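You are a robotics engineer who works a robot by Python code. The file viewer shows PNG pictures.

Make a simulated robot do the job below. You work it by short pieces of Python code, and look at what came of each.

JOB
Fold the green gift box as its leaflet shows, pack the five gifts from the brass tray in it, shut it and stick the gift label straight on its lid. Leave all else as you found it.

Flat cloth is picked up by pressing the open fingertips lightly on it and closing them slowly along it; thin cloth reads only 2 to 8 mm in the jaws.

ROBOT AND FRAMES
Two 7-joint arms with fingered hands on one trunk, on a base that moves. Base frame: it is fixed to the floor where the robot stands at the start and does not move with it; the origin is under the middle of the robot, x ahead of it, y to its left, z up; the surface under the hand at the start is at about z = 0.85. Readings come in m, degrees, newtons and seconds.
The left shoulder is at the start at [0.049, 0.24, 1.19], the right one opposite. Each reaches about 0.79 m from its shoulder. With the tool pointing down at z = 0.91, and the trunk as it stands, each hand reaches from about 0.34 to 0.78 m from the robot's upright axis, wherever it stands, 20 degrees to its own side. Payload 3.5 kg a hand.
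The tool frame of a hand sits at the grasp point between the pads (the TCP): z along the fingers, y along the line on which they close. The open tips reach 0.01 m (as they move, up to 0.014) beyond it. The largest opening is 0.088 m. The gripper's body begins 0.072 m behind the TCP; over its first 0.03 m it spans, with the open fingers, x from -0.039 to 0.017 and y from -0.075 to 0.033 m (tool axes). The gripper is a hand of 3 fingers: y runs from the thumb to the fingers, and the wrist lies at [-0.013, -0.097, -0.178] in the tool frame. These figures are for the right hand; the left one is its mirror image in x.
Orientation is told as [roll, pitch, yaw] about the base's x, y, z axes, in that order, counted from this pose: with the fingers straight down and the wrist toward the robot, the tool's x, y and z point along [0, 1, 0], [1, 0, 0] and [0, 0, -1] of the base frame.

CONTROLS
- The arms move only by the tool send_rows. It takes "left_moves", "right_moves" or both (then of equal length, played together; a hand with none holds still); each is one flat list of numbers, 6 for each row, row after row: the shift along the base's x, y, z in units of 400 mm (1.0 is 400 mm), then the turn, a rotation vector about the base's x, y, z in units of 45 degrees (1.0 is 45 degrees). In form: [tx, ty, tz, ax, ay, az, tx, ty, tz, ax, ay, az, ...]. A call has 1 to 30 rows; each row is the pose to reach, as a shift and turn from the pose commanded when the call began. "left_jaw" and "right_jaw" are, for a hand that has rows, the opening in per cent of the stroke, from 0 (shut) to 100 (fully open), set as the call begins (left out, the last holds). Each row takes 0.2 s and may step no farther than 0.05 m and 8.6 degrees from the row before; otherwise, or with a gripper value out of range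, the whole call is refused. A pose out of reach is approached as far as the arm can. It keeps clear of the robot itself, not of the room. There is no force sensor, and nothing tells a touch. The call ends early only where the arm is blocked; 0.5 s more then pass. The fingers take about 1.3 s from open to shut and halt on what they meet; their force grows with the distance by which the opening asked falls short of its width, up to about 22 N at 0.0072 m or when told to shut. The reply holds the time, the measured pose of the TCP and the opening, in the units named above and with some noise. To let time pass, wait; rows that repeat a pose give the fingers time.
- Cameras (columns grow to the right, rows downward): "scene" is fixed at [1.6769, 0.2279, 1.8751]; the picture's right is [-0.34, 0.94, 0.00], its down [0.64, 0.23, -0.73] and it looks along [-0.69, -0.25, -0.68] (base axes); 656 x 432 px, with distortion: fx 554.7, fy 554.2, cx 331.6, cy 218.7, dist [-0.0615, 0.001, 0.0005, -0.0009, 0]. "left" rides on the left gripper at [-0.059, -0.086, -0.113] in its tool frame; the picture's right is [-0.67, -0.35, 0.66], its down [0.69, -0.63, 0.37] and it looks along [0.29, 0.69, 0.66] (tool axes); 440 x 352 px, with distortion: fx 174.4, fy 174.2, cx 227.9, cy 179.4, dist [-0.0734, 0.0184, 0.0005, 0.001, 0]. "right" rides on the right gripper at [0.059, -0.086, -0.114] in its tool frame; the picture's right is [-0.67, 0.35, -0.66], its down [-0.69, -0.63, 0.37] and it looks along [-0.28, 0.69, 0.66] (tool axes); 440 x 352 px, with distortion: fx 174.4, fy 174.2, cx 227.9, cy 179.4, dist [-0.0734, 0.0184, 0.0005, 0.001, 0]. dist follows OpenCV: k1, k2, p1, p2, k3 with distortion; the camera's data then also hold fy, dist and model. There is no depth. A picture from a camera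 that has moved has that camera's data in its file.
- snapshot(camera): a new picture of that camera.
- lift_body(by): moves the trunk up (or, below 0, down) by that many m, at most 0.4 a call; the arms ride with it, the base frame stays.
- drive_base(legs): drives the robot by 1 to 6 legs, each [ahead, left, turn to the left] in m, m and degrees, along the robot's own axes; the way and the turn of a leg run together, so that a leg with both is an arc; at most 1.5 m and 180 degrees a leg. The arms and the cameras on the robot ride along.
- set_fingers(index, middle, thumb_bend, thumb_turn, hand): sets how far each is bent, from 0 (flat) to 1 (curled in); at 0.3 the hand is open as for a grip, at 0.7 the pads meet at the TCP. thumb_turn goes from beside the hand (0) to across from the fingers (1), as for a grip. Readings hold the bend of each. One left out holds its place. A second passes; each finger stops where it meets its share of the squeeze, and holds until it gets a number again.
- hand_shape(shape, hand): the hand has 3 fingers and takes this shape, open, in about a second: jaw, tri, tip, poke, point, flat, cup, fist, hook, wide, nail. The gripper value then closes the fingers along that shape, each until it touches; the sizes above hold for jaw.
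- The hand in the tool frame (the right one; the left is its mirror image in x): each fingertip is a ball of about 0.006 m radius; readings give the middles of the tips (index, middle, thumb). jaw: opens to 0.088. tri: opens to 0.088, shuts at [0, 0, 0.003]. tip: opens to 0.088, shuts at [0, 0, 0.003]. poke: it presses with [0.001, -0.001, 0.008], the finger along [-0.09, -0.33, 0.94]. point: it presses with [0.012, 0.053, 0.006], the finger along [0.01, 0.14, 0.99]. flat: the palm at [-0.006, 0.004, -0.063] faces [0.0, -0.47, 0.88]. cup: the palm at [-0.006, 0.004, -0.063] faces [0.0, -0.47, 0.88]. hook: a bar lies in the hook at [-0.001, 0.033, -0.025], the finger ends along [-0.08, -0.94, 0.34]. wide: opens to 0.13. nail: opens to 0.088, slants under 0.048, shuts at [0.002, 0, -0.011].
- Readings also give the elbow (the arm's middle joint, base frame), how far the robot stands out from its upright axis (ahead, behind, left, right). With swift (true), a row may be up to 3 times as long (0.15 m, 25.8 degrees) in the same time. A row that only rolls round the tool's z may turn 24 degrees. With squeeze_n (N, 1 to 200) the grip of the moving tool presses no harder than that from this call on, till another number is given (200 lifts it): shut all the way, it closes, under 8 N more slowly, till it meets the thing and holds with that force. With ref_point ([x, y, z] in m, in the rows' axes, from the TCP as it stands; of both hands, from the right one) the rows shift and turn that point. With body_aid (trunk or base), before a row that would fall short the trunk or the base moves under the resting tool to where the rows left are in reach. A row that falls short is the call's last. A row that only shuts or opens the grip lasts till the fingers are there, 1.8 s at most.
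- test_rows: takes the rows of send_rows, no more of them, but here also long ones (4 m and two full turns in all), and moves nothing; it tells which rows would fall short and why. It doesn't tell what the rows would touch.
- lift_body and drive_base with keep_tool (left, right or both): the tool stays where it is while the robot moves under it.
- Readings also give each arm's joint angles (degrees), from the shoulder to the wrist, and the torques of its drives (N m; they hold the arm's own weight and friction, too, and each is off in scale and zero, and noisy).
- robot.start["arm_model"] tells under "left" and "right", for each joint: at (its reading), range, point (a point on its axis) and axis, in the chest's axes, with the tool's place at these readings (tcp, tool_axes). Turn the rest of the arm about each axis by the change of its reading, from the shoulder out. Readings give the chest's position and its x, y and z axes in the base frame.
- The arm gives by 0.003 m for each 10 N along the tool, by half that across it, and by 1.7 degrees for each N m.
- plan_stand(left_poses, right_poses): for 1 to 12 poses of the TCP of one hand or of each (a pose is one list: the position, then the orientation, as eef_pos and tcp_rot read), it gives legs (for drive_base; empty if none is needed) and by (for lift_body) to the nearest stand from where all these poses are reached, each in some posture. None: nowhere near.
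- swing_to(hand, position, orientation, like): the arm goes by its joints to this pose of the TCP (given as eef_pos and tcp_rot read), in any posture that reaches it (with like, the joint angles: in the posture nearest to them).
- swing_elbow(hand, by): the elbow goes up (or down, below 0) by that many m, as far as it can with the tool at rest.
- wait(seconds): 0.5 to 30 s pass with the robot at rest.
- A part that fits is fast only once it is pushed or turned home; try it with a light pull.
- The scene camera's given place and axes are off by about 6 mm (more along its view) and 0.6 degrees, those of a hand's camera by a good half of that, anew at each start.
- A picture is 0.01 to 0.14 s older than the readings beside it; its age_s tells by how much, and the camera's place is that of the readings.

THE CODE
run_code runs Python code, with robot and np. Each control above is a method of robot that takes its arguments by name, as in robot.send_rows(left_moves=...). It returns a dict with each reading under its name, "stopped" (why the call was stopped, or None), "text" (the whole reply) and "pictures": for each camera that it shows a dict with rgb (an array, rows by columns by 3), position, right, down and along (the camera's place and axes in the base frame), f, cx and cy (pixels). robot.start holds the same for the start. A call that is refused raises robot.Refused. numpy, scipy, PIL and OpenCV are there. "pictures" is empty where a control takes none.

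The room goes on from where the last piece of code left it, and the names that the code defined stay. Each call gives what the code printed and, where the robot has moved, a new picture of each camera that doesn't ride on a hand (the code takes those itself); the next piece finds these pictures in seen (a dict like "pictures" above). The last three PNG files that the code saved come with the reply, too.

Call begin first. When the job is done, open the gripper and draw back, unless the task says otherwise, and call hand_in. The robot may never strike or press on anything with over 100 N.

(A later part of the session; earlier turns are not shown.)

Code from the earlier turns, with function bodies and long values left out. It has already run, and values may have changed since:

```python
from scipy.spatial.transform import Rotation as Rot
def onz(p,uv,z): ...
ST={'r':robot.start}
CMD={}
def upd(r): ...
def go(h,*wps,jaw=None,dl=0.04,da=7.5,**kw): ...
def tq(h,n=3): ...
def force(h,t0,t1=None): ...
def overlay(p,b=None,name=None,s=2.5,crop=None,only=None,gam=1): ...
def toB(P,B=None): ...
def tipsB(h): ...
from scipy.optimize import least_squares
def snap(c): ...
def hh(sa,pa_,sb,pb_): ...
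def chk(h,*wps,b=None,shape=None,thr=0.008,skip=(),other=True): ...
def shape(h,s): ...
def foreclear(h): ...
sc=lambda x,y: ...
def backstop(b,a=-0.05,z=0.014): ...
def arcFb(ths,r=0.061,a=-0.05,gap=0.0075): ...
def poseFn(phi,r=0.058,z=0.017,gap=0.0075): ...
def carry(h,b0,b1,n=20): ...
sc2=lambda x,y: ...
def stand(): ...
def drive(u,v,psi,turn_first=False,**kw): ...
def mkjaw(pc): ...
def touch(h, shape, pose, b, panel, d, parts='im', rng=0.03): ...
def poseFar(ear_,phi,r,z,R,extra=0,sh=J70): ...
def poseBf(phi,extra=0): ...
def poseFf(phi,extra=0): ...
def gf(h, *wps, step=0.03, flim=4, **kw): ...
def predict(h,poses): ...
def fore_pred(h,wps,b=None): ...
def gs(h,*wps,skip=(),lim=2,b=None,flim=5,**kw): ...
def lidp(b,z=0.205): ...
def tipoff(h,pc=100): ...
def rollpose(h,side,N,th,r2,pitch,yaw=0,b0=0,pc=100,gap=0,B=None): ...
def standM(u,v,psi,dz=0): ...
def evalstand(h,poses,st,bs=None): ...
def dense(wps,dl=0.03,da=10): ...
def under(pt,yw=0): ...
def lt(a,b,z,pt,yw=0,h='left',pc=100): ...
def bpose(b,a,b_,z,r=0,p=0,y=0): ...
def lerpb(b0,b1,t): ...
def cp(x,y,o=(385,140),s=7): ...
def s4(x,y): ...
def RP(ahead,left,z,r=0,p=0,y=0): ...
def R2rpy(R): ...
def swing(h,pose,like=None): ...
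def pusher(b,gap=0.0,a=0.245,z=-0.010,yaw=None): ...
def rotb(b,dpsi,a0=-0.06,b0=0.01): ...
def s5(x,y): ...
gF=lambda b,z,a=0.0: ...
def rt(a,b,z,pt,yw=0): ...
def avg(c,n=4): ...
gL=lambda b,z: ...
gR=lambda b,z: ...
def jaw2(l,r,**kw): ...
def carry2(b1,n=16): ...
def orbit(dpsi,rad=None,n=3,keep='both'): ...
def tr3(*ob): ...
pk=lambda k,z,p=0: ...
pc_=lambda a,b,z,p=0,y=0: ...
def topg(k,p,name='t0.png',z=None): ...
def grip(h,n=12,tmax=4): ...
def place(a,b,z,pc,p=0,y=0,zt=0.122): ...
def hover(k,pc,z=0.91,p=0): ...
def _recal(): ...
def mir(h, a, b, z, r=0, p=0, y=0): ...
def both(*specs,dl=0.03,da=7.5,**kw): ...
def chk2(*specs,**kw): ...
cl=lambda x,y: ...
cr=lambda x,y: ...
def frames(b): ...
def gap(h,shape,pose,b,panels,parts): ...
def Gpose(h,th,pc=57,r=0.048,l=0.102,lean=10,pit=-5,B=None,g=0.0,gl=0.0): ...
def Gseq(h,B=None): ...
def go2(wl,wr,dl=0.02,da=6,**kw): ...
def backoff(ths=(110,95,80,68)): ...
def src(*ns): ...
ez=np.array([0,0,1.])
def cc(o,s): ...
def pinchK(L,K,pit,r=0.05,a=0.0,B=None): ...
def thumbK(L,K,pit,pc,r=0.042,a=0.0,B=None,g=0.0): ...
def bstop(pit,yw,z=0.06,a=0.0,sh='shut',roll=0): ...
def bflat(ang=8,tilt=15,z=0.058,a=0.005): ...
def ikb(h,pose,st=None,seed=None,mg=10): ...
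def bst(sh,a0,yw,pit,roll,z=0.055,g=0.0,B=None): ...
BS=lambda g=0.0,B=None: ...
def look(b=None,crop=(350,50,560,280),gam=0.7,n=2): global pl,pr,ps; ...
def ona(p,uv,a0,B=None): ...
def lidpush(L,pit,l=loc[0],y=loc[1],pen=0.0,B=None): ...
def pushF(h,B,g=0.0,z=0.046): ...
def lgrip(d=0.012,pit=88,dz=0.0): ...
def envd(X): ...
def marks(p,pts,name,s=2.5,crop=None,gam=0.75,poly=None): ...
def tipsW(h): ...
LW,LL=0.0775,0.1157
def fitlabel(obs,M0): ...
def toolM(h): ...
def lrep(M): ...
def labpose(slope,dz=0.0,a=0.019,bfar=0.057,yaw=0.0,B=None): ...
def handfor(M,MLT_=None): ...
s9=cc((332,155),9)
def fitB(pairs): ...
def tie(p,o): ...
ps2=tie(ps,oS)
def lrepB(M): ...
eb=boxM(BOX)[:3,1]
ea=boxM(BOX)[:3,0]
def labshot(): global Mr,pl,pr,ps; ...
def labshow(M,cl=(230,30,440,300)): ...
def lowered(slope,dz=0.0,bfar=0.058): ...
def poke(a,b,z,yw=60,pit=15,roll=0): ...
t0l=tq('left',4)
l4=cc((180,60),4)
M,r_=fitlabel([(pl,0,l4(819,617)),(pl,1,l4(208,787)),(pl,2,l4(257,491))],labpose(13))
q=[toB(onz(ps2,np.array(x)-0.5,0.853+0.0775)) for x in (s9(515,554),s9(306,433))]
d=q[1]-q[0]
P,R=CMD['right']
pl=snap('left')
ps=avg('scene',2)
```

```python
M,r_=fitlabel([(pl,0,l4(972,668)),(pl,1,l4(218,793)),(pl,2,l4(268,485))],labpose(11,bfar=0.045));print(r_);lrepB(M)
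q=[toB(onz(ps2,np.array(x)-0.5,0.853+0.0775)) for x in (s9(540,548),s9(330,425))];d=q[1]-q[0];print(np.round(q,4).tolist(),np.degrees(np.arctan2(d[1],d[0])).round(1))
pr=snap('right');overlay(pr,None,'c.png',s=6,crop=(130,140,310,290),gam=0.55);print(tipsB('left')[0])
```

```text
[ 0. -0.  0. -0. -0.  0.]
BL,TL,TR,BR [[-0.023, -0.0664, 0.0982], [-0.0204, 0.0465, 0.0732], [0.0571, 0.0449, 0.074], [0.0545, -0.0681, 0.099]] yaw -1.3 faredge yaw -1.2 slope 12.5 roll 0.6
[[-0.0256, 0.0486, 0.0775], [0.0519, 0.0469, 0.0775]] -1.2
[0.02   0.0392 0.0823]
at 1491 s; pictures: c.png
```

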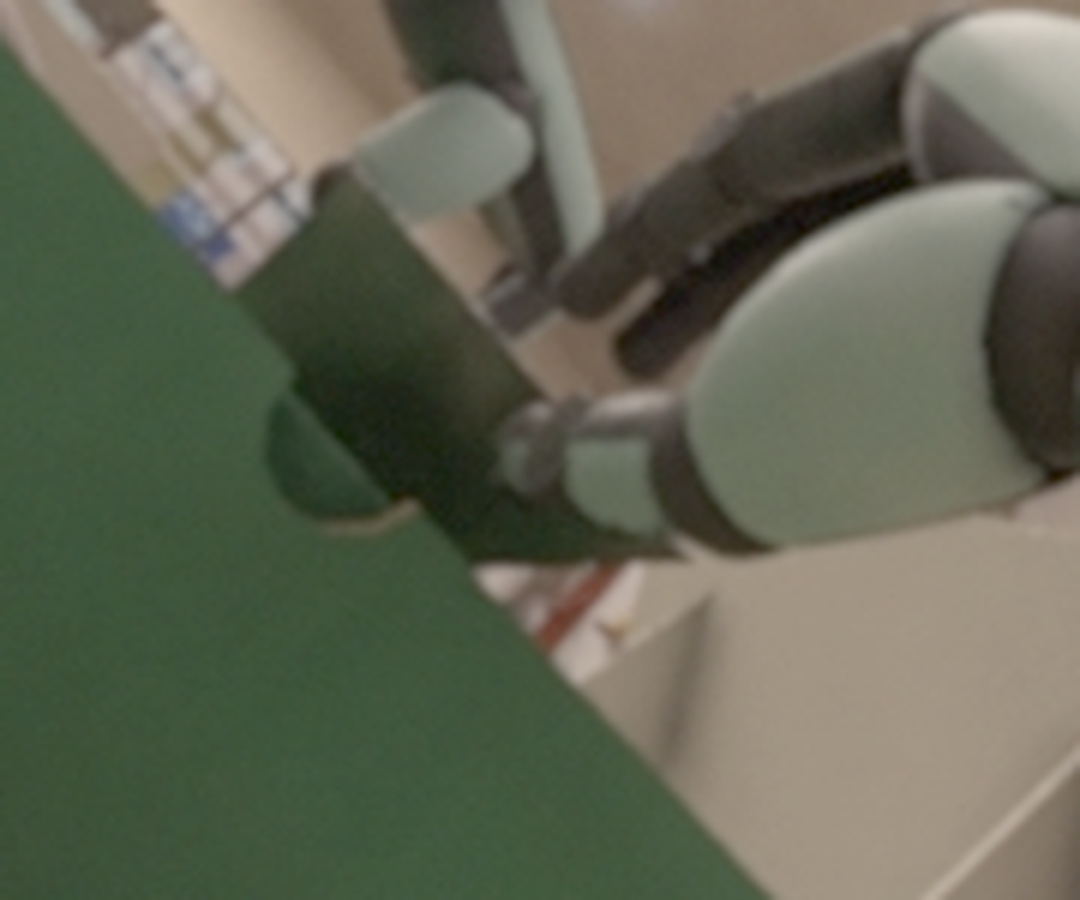

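```python
go('left',poke(0.0175,0.043,0.083),dl=0.003,quiet=True)
P,R=CMD['right']
go('right',(P+0.010*eb+0.003*ea,R),dl=0.0012,quiet=True)
upd(robot.wait(seconds=0.5))
print(tipsB('right').round(4).tolist())
pl=snap('left');ps=avg('scene',2);pr=snap('right')
overlay(pl,None,'b.png',s=4,crop=(180,60,440,330),gam=0.8);overlay(ps,None,'a.png',s=9,crop=(332,155,460,265),gam=0.8);overlay(pr,None,'c.png',s=6,crop=(130,140,310,290),gam=0.55);
```

```text
[[0.015, -0.0475, 0.1183], [0.0288, -0.0458, 0.12], [0.0244, -0.0593, 0.093]]
at 1494 s; pictures: scene, b.png, a.png, c.png
```

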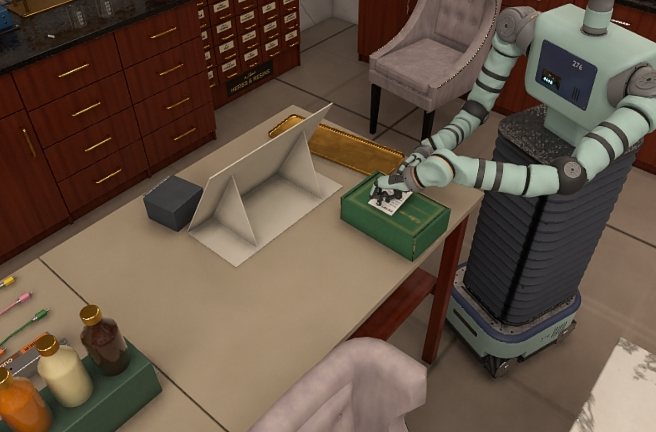

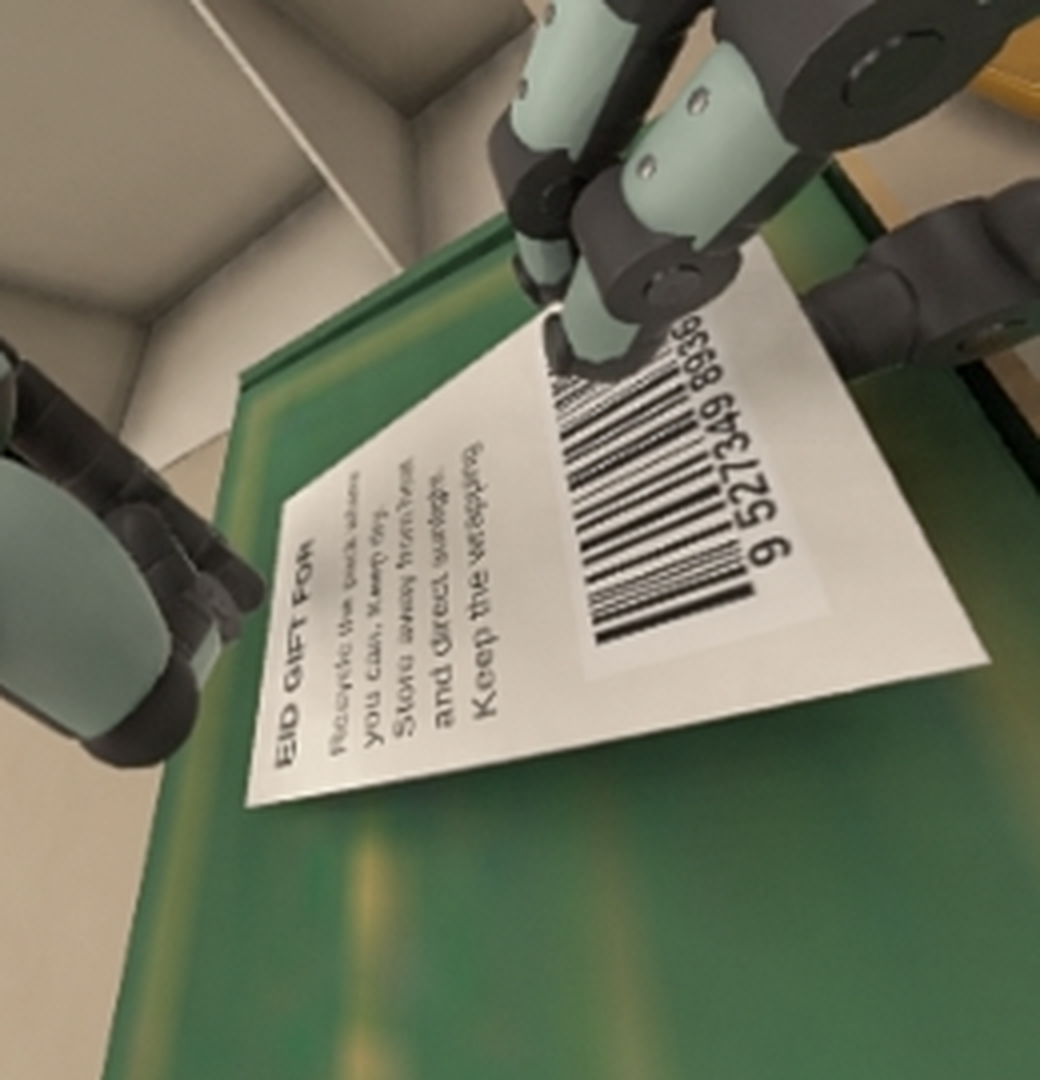

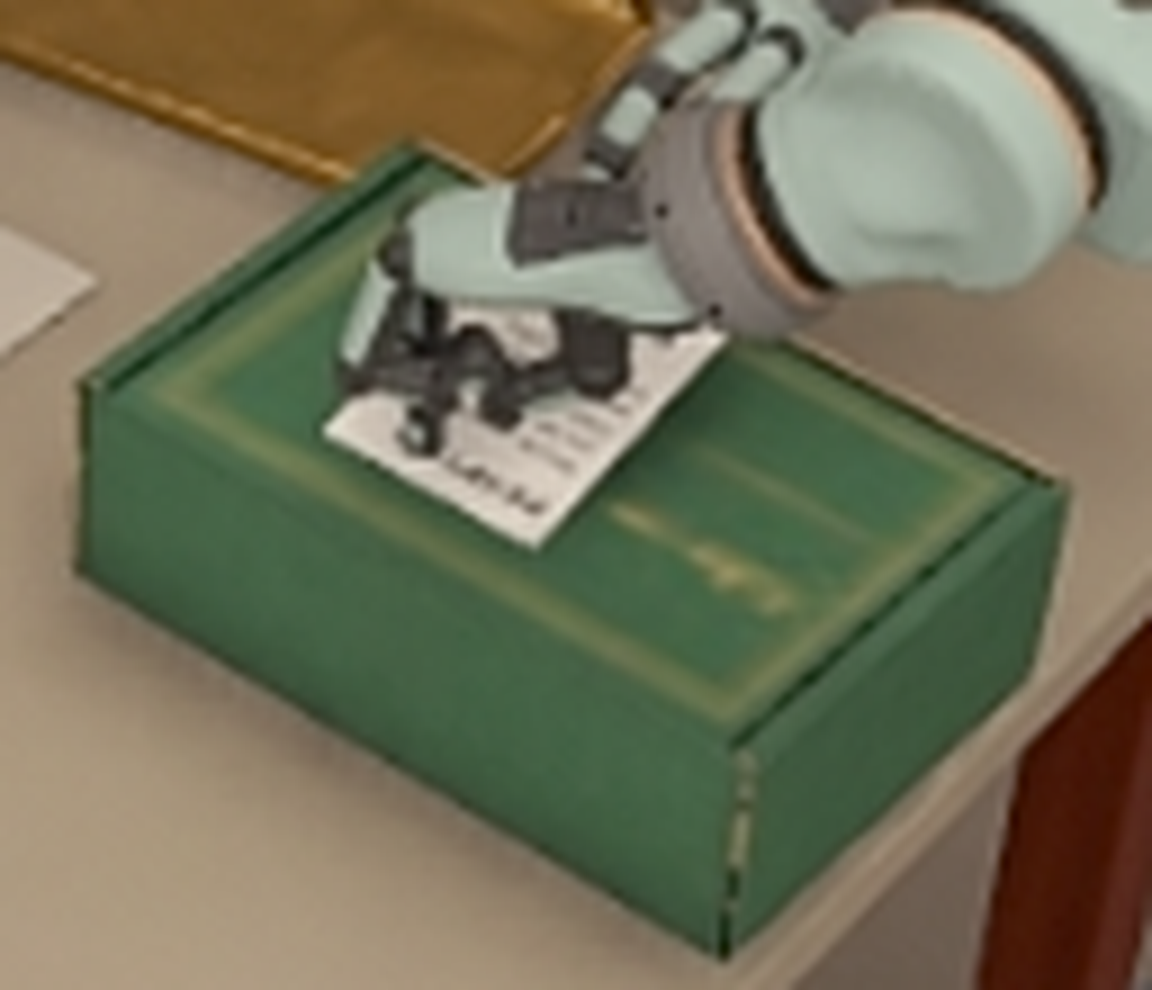

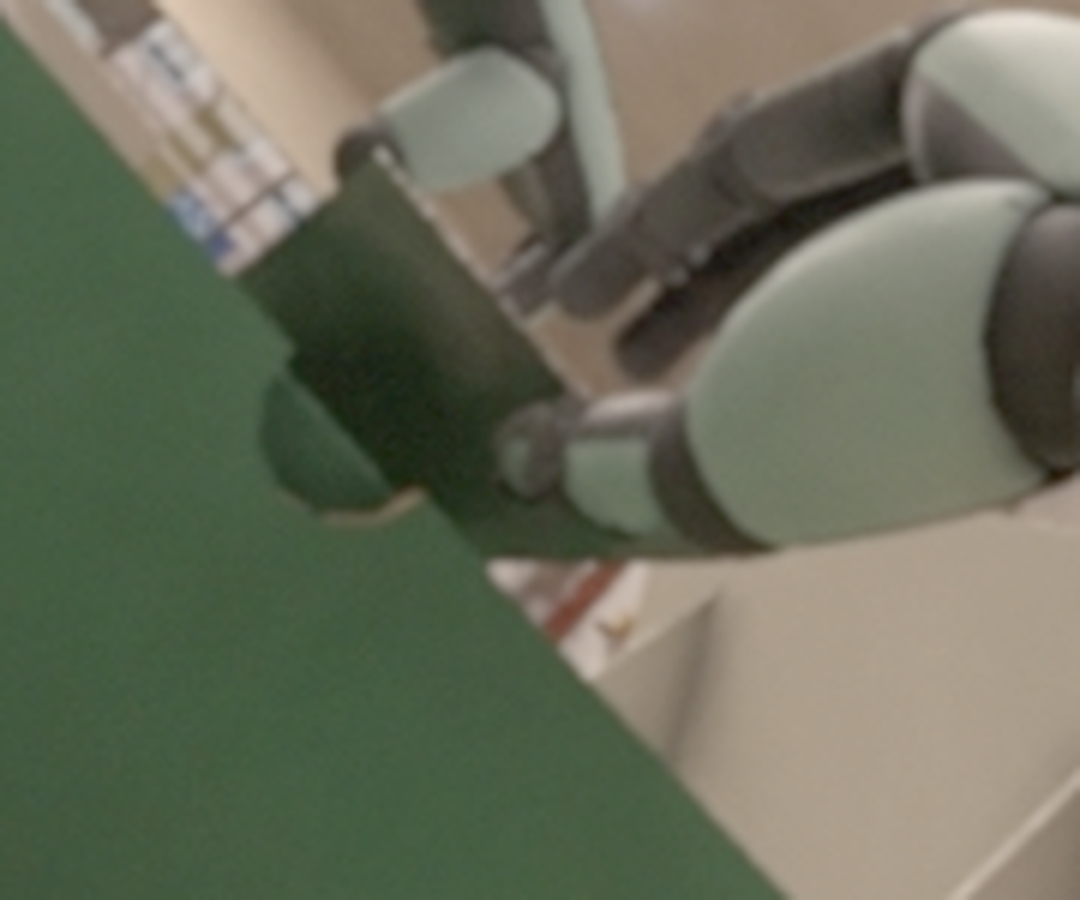

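```python
P,R=CMD['right']
go('right',(P+0.003*eb-0.003*ea+0.002*ez,R),dl=0.0012,quiet=True)
upd(robot.set_fingers(index=0.74,middle=0.74,hand='right'));upd(robot.wait(seconds=0.5))
print(tipsB('right').round(4).tolist(),np.round(ST['r']['right_fingertips'],4).tolist())
pl=snap('left');ps=avg('scene',2)
overlay(pl,None,'b.png',s=4,crop=(180,60,440,330),gam=0.8);overlay(ps,None,'a.png',s=9,crop=(332,155,460,265),gam=0.8);
```

```text
[[0.0166, -0.0599, 0.0992], [0.0282, -0.0608, 0.1017], [0.023, -0.0578, 0.0901]] [[0.0039, -0.001, -0.002], [-0.0078, -0.0008, -0.0039], [-0.0013, -0.0093, 0.0037]]
at 1497 s; pictures: scene, b.png, a.png
```

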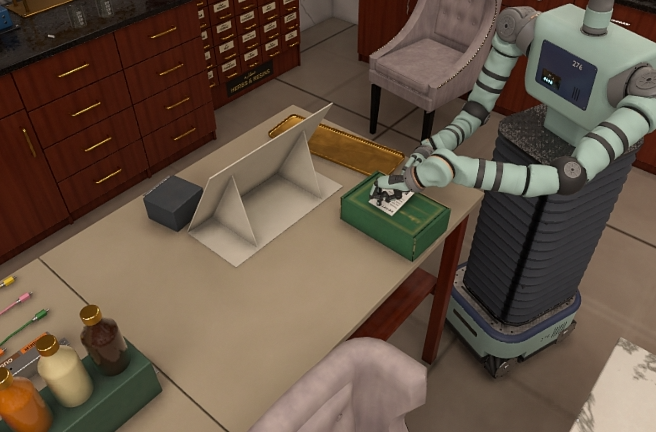

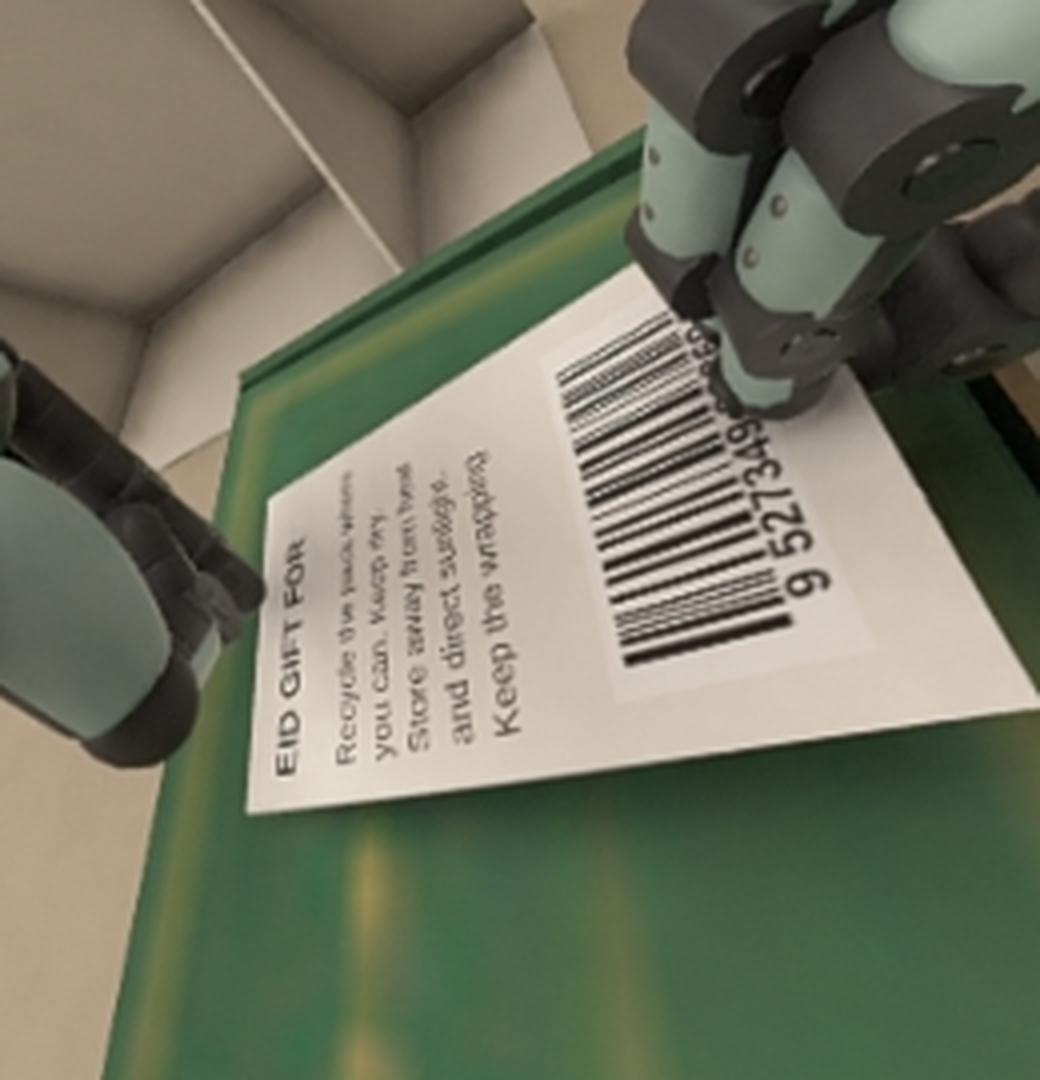

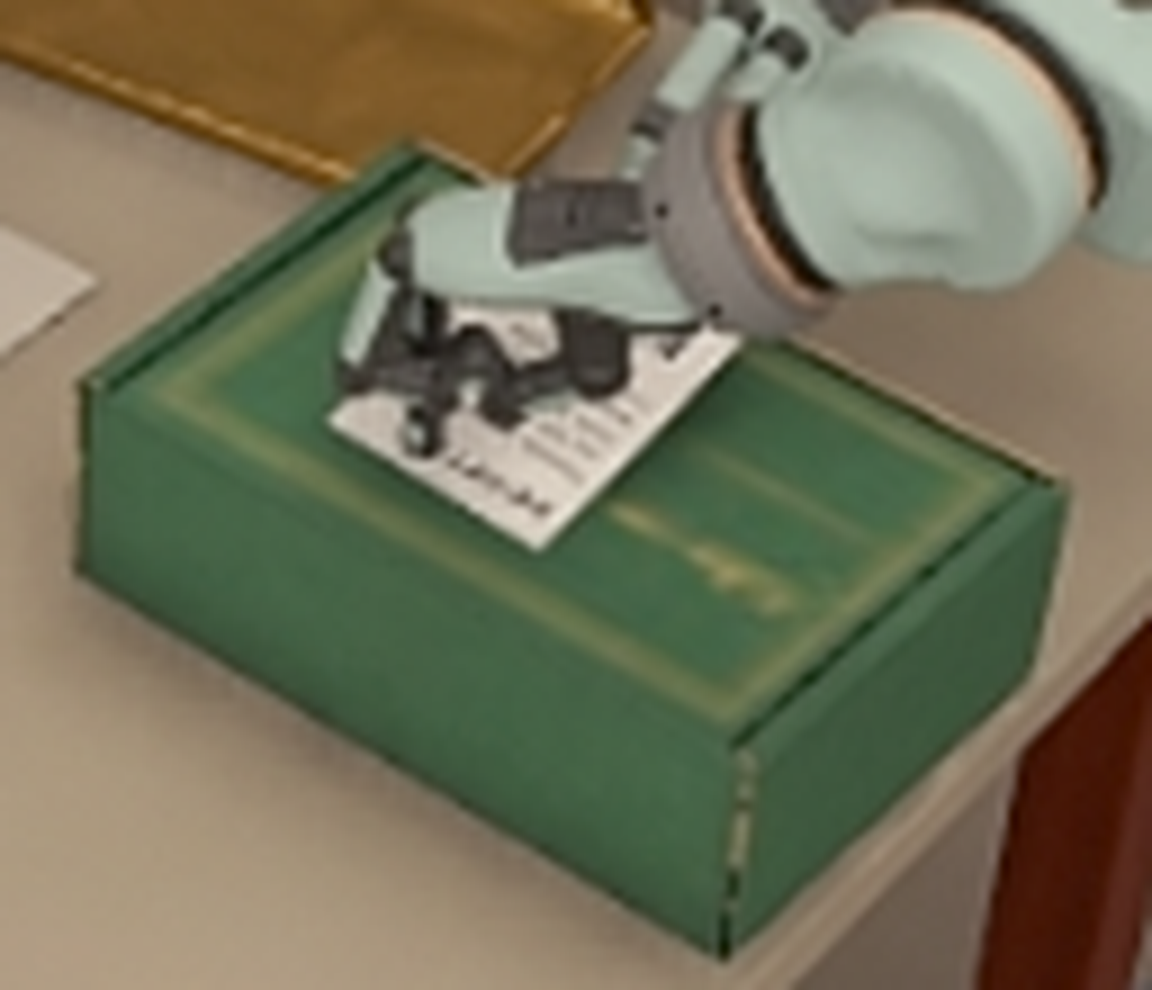

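```python
def tieL(p,lines):
    # lines: (point on box line, direction, pixels); returns camera corrected so that the box lines fit
    def mk(x):
        Rm=Rot.from_rotvec(x[3:]).as_matrix();q=dict(p);q['position']=np.array(p['position'])+x[:3]
        for k in ('right','down','along'):q[k]=Rm@np.array(p[k])
        return q
    def f(x):
        q=mk(x);o=[]
        for X,ax,pxs in lines:
            for uv in pxs:
                Y=toB(onz(q,np.array(uv)-0.5,0.853+X[2]));o.append((Y[1-ax]-X[1-ax])/0.0007)
        return np.r_[o,x[:3]/0.004,x[3:]/0.008]
    r=least_squares(f,np.zeros(6),x_scale=1e-3);print('tie',(r.x*1000).round(1),r.fun[:-6].round(1));return mk(r.x)
plt=tieL(pl,[((0,0.0775,0.077),0,[l4(105,1070),l4(237,400)]),((0,-0.0785,0.0765),0,[l4(1035,462),l4(1000,405)]),((0.119,0,0.0765),1,[l4(240,373),l4(640,128)])])
oo=[(plt,0,l4(1046,708)),(plt,1,l4(247,814)),(plt,2,l4(267,498)),(ps2,1,s9(540,552)),(ps2,2,s9(327,418))]
M,r_=fitlabel(oo,labpose(11,bfar=0.045));print(r_);lrepB(M);print(tipsB('left')[0])
```

```text
tie [ 0.5  6.1  3.1  5.1 -2.7  2.8] [-0.2 -0.2  0.5 -0.   0.2  0. ]
[-0.1  0.1  0.2 -0.5 -0.2  0.1  1.  -0.1  0.5  0.4]
BL,TL,TR,BR [[-0.0251, -0.0677, 0.0893], [-0.0281, 0.0472, 0.0769], [0.0492, 0.0498, 0.0823], [0.0521, -0.0652, 0.0948]] yaw 1.5 faredge yaw 1.9 slope 6.2 roll 4.0
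[0.0192 0.0431 0.0898]
at 1497 s; pictures: none, as the robot has not moved
```

```python
go('left',poke(0.0175,0.045,0.089),dl=0.003,quiet=True)
P,R=CMD['right'];c=M[:3,3]+M[:3,1]*LL/2
Rz=Rot.from_rotvec(ez*np.radians(-1.6)).as_matrix()
P1_=c+Rz@(P-c)+0.0095*eb+0.007*ea
go('right',(P+0.0025*ez,R),(P1_+0.0025*ez,Rz@R),(P1_+0.001*ez,Rz@R),dl=0.0015,da=0.5,quiet=True)
upd(robot.wait(seconds=0.5))
print(tipsB('right').round(4).tolist(),np.round(ST['r']['right_fingertips'],4).tolist())
pl=snap('left');ps=avg('scene',2)
overlay(pl,None,'b.png',s=4,crop=(180,60,440,330),gam=0.8);overlay(ps,None,'a.png',s=9,crop=(332,155,460,265),gam=0.8);
```

```text
[[0.021, -0.0507, 0.0977], [0.0353, -0.0539, 0.0987], [0.0276, -0.049, 0.0885]] [[0.005, -0.0018, -0.0021], [-0.0092, -0.0041, -0.0052], [-0.0004, -0.0103, 0.0034]]
at 1501 s; pictures: scene, b.png, a.png
```

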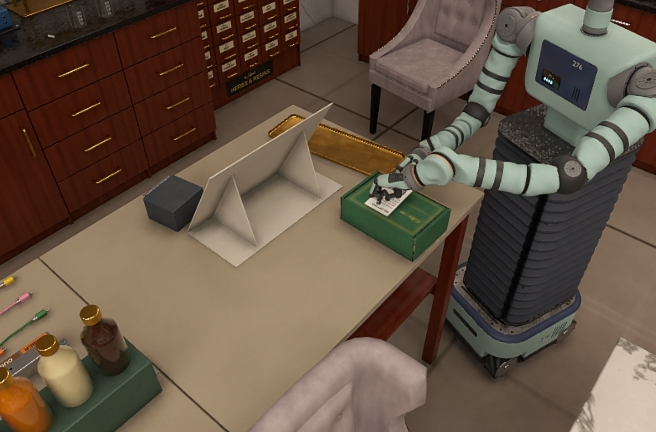

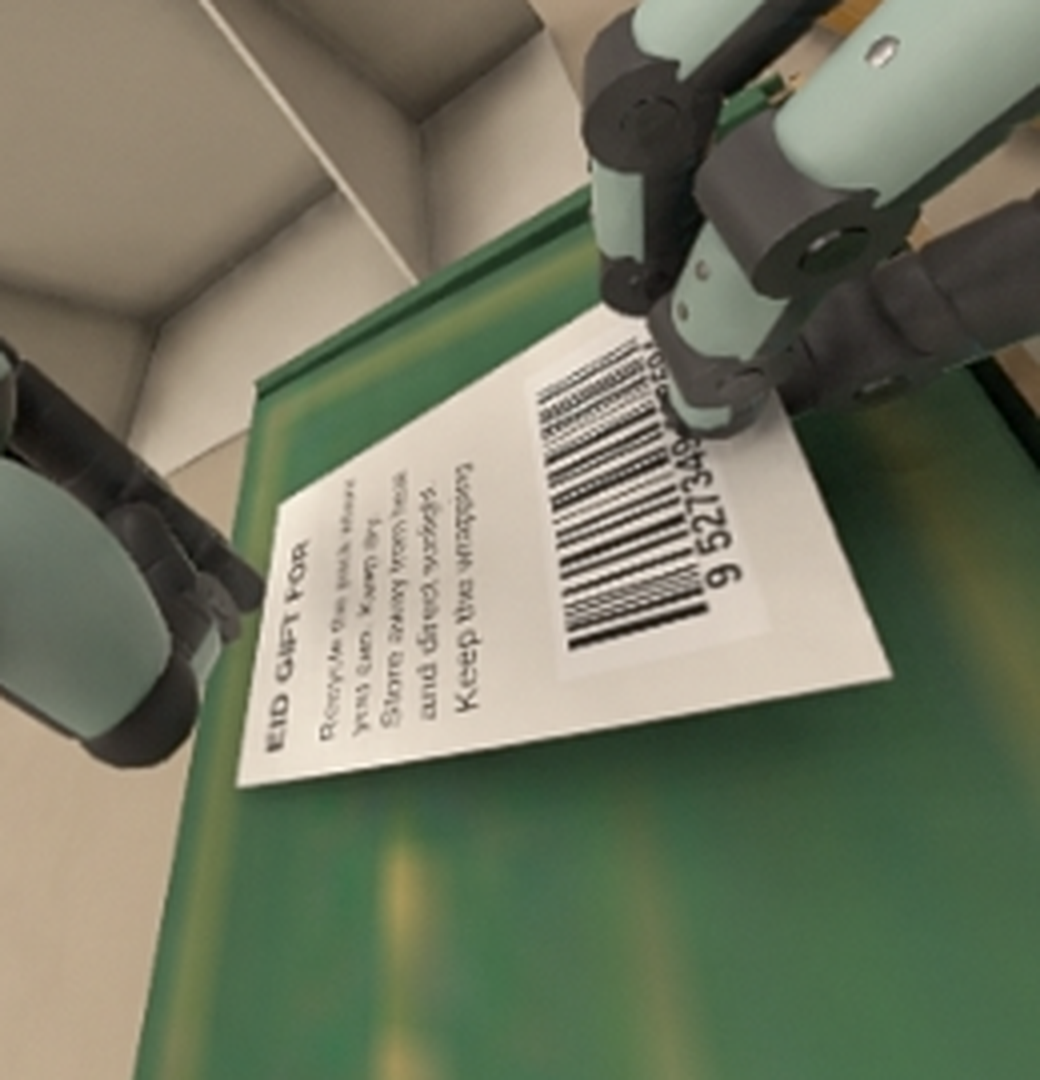

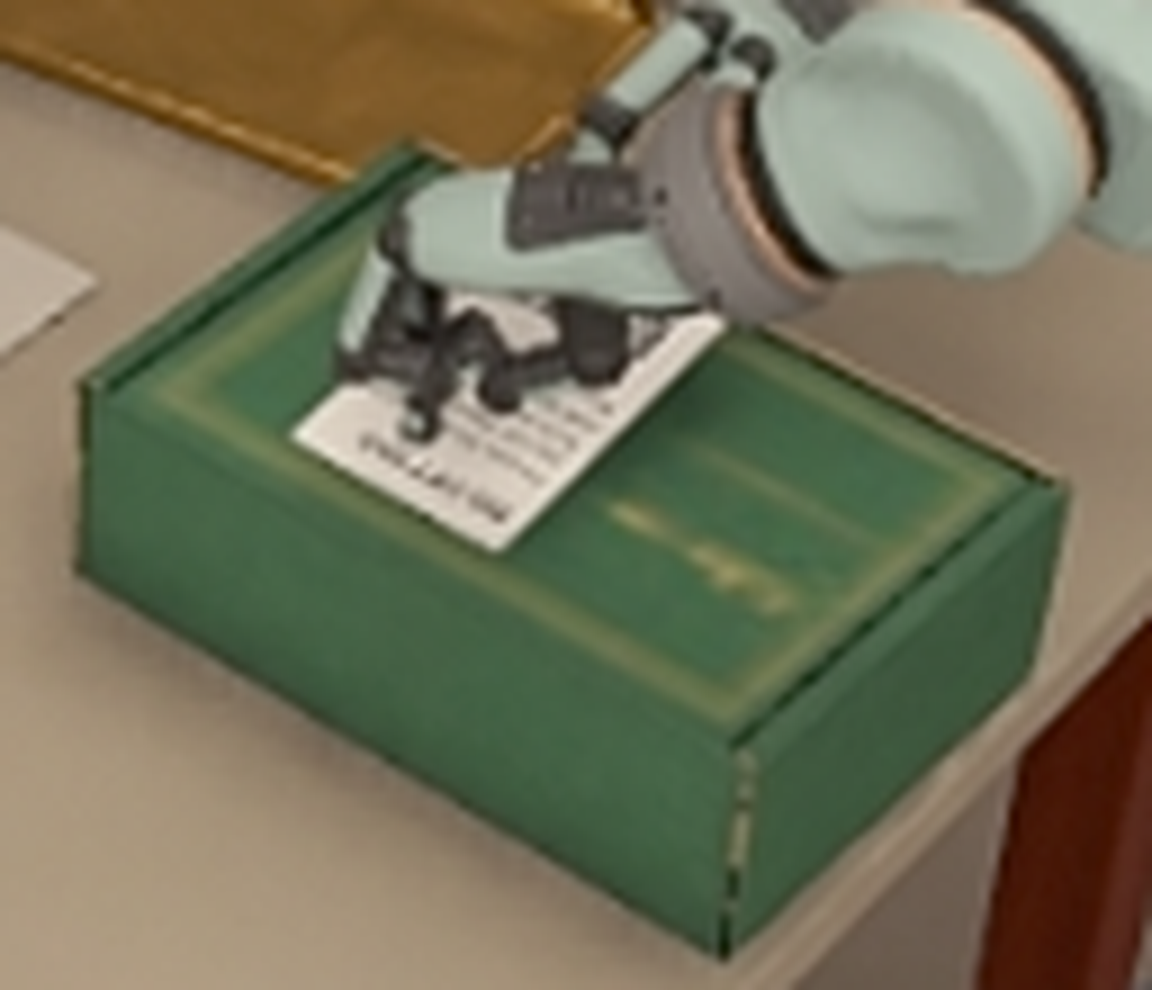

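```python
plt=tieL(pl,[((0,0.0775,0.077),0,[l4(135,1070),l4(253,410)]),((0,-0.0785,0.0765),0,[l4(1035,432),l4(1000,378)]),((0.119,0,0.0765),1,[l4(254,381),l4(588,184)])])
oo=[(plt,0,l4(893,678)),(plt,1,l4(237,787)),(plt,2,l4(279,504)),(ps2,1,s9(496,554)),(ps2,2,s9(288,437))]
M,r_=fitlabel(oo,labpose(8,bfar=0.057));print(r_);lrepB(M);print(tipsB('left')[0])
```

```text
tie [ 0.7  5.2  3.9  5.1 -1.   3. ] [-0.2 -0.2  0.5 -0.   0.3 -0.1]
[-0.   0.   0.1 -0.5 -0.2  0.1  1.   0.4  0.3  0.3]
BL,TL,TR,BR [[-0.0204, -0.0558, 0.0938], [-0.0209, 0.0588, 0.0779], [0.0566, 0.059, 0.0769], [0.0571, -0.0556, 0.0928]] yaw 0.3 faredge yaw 0.2 slope 7.9 roll -0.7
[0.0204 0.0454 0.0956]
at 1501 s; pictures: none, as the robot has not moved
```

```python
go('left',poke(0.0165,0.0465,0.0795),dl=0.003,quiet=True)
upd(robot.set_fingers(index=0.52,middle=0.52,hand='right'))
P,R=CMD['right'];print(tipsB('right')[2].round(4))
dz=0.0935-tipsB('right')[2][2];go('right',(P+dz*ez,R),dl=0.0015,quiet=True)
upd(robot.wait(seconds=0.5));t0l=tq('left',3)
for z in (0.0775,0.076,0.0748):
    go('left',poke(0.0165,0.0465,z),dl=0.001,quiet=True)
    print(z,tipsB('left')[0].round(4),force('left',t0l).round(1),np.round(ST['r']['left_fingertips'][0],4))
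print(tipsB('right')[2].round(4))
pl=snap('left');ps=avg('scene',2)
overlay(pl,None,'b.png',s=4,crop=(180,60,440,330),gam=0.8);overlay(ps,None,'a.png',s=9,crop=(332,155,460,265),gam=0.8);
```

```text
[ 0.0277 -0.0489  0.0885]
0.0775 [0.0191 0.0467 0.0847] [-0.2  0.6  0.4] [-0.0023  0.0002  0.0021]
0.076 [0.0164 0.0478 0.0825] [ 1.4 -1.6 -2.7] [-0.0018 -0.0011  0.0022]
0.0748 [0.0186 0.0487 0.0828] [ 0.6 -2.7 -6. ] [-0.002   0.0012  0.0026]
[ 0.0294 -0.0499  0.0953]
at 1509 s; pictures: scene, b.png, a.png
```

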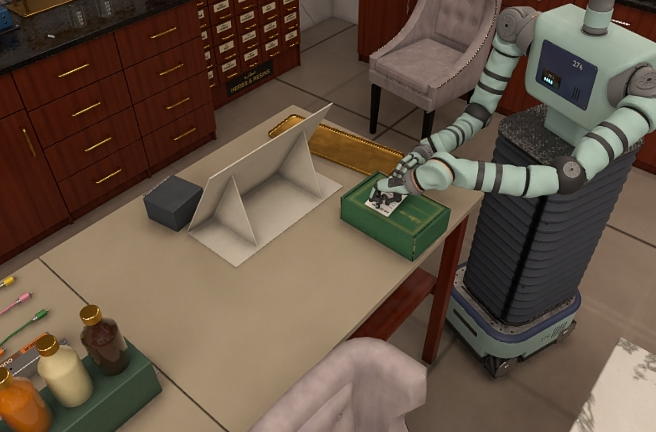

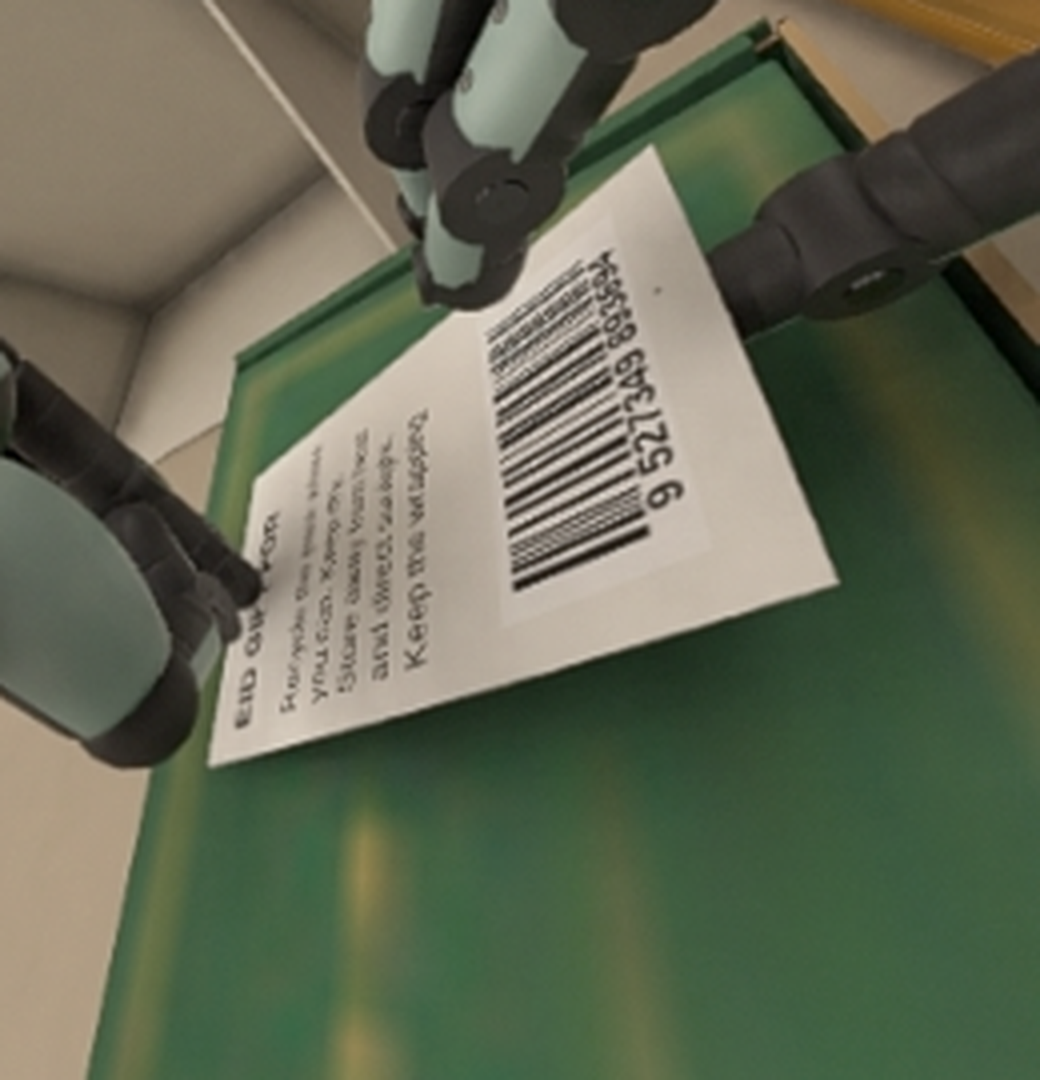

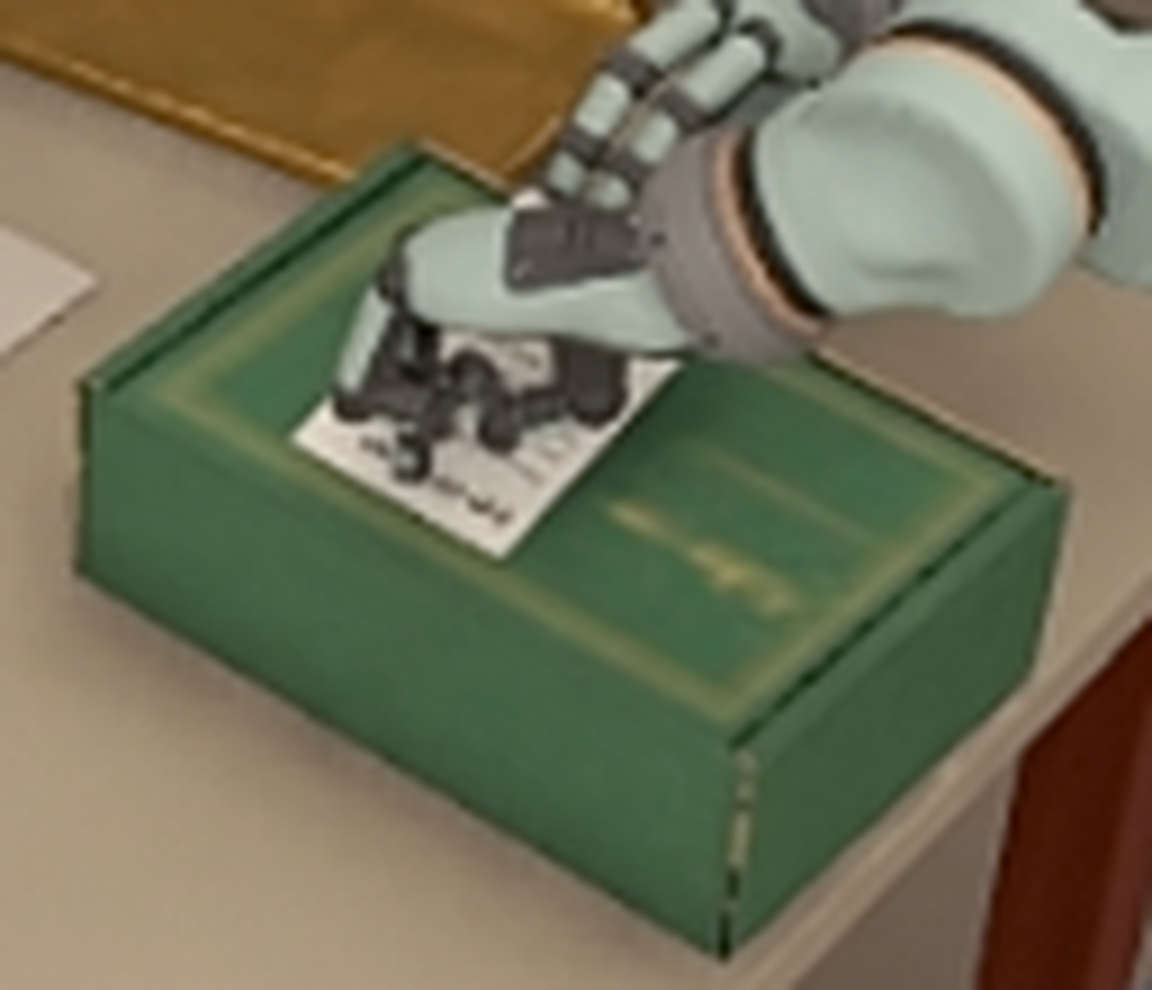

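```python
P,R=CMD['right']
go2([poke(0.0165,0.0467,0.0743)],[(P-0.008*eb,R)],dl=0.0015,quiet=True)
print(tipsB('left')[0].round(4),force('left',t0l).round(1),np.round(ST['r']['left_fingertips'][0],4),tipsB('right')[2].round(4))
pl=snap('left');ps=avg('scene',2)
overlay(pl,None,'b.png',s=4,crop=(180,60,440,330),gam=0.8);overlay(ps,None,'a.png',s=9,crop=(332,155,460,265),gam=0.8);
```

```text
[0.0187 0.0478 0.0815] [ 1.2 -1.3 -5.7] [-0.002   0.0012  0.0026] [ 0.0292 -0.0555  0.0944]
at 1511 s; pictures: scene, b.png, a.png
```

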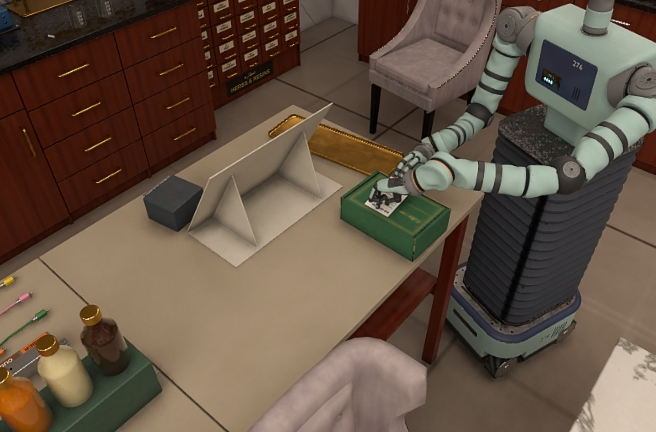

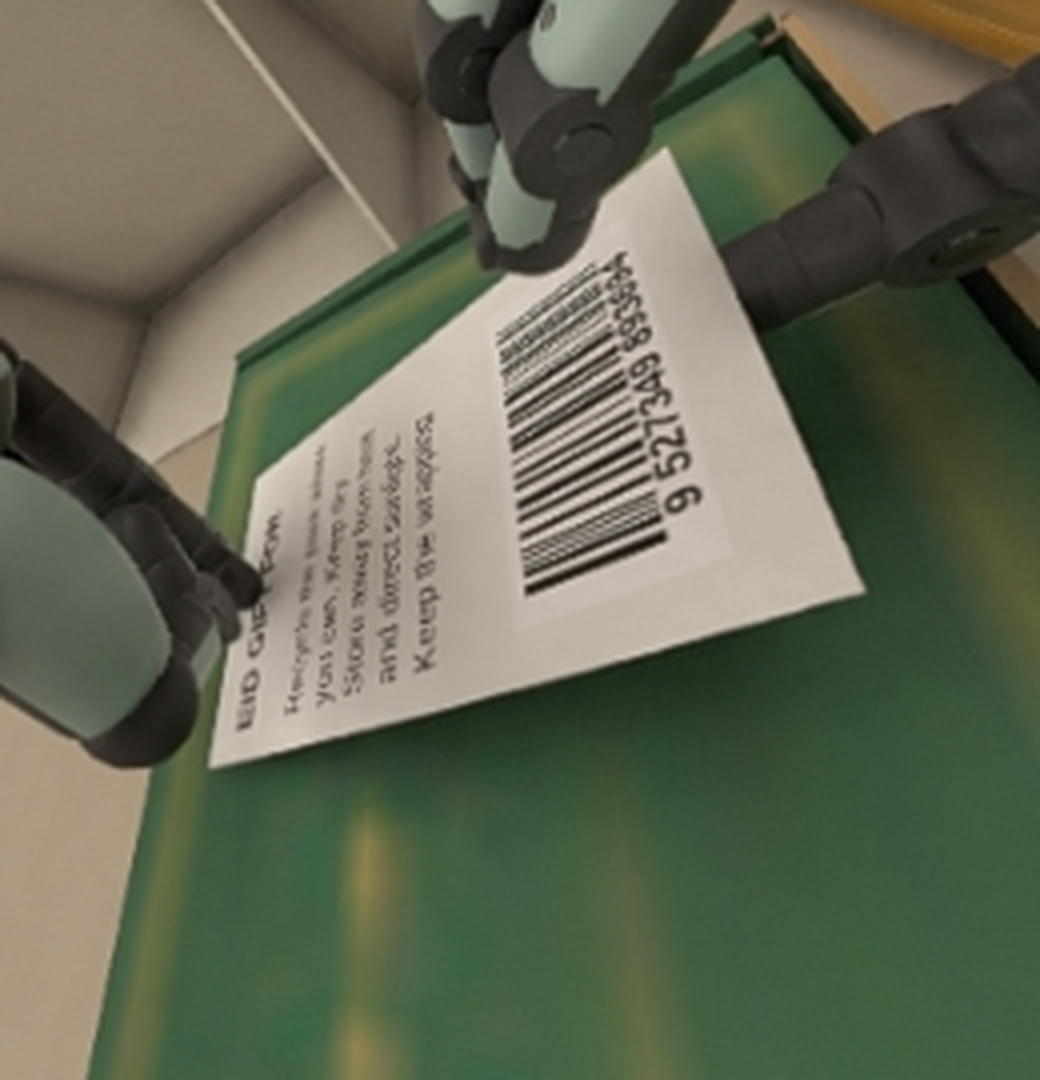

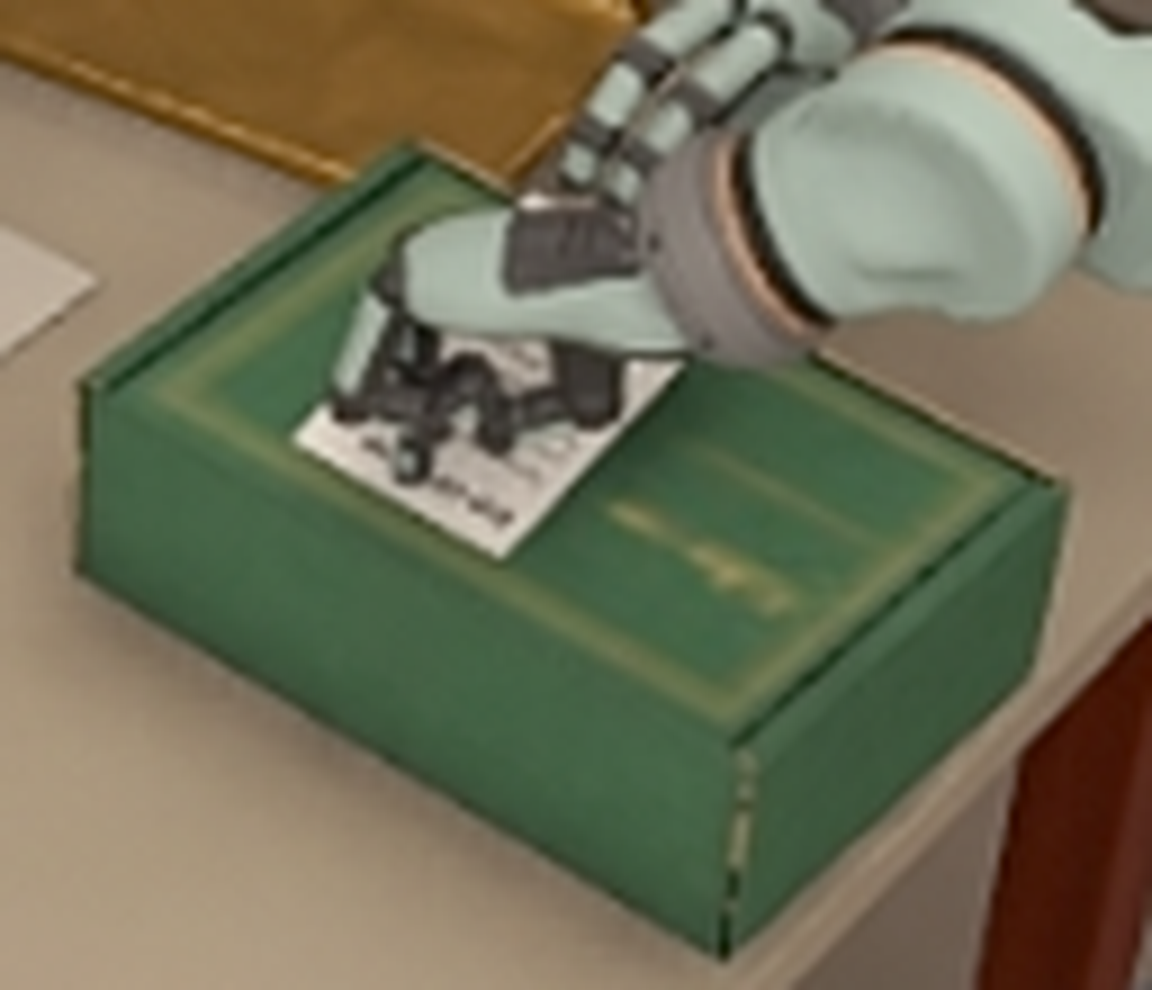

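```python
P,R=CMD['right']
go2([poke(0.0165,0.0467,0.0738),poke(0.0165,0.0467,0.073),poke(0.0165,0.0467,0.0728)],[(P-0.008*eb,R),(P-0.016*eb,R),(P-0.026*eb+0.002*ez,R)],dl=0.0018,quiet=True)
upd(robot.wait(seconds=0.5))
print(tipsB('left')[0].round(4),force('left',t0l).round(1),np.round(ST['r']['left_fingertips'][0],4),tipsB('right')[2].round(4))
pl=snap('left');ps=avg('scene',2)
overlay(pl,None,'b.png',s=4,crop=(180,60,440,330),gam=0.8);overlay(ps,None,'a.png',s=9,crop=(332,155,460,265),gam=0.8);
```

```text
[0.017  0.0468 0.0795] [ 0.2 -1.  -3.9] [-0.0014 -0.0015  0.0021] [ 0.0278 -0.0819  0.0954]
at 1515 s; pictures: scene, b.png, a.png
```

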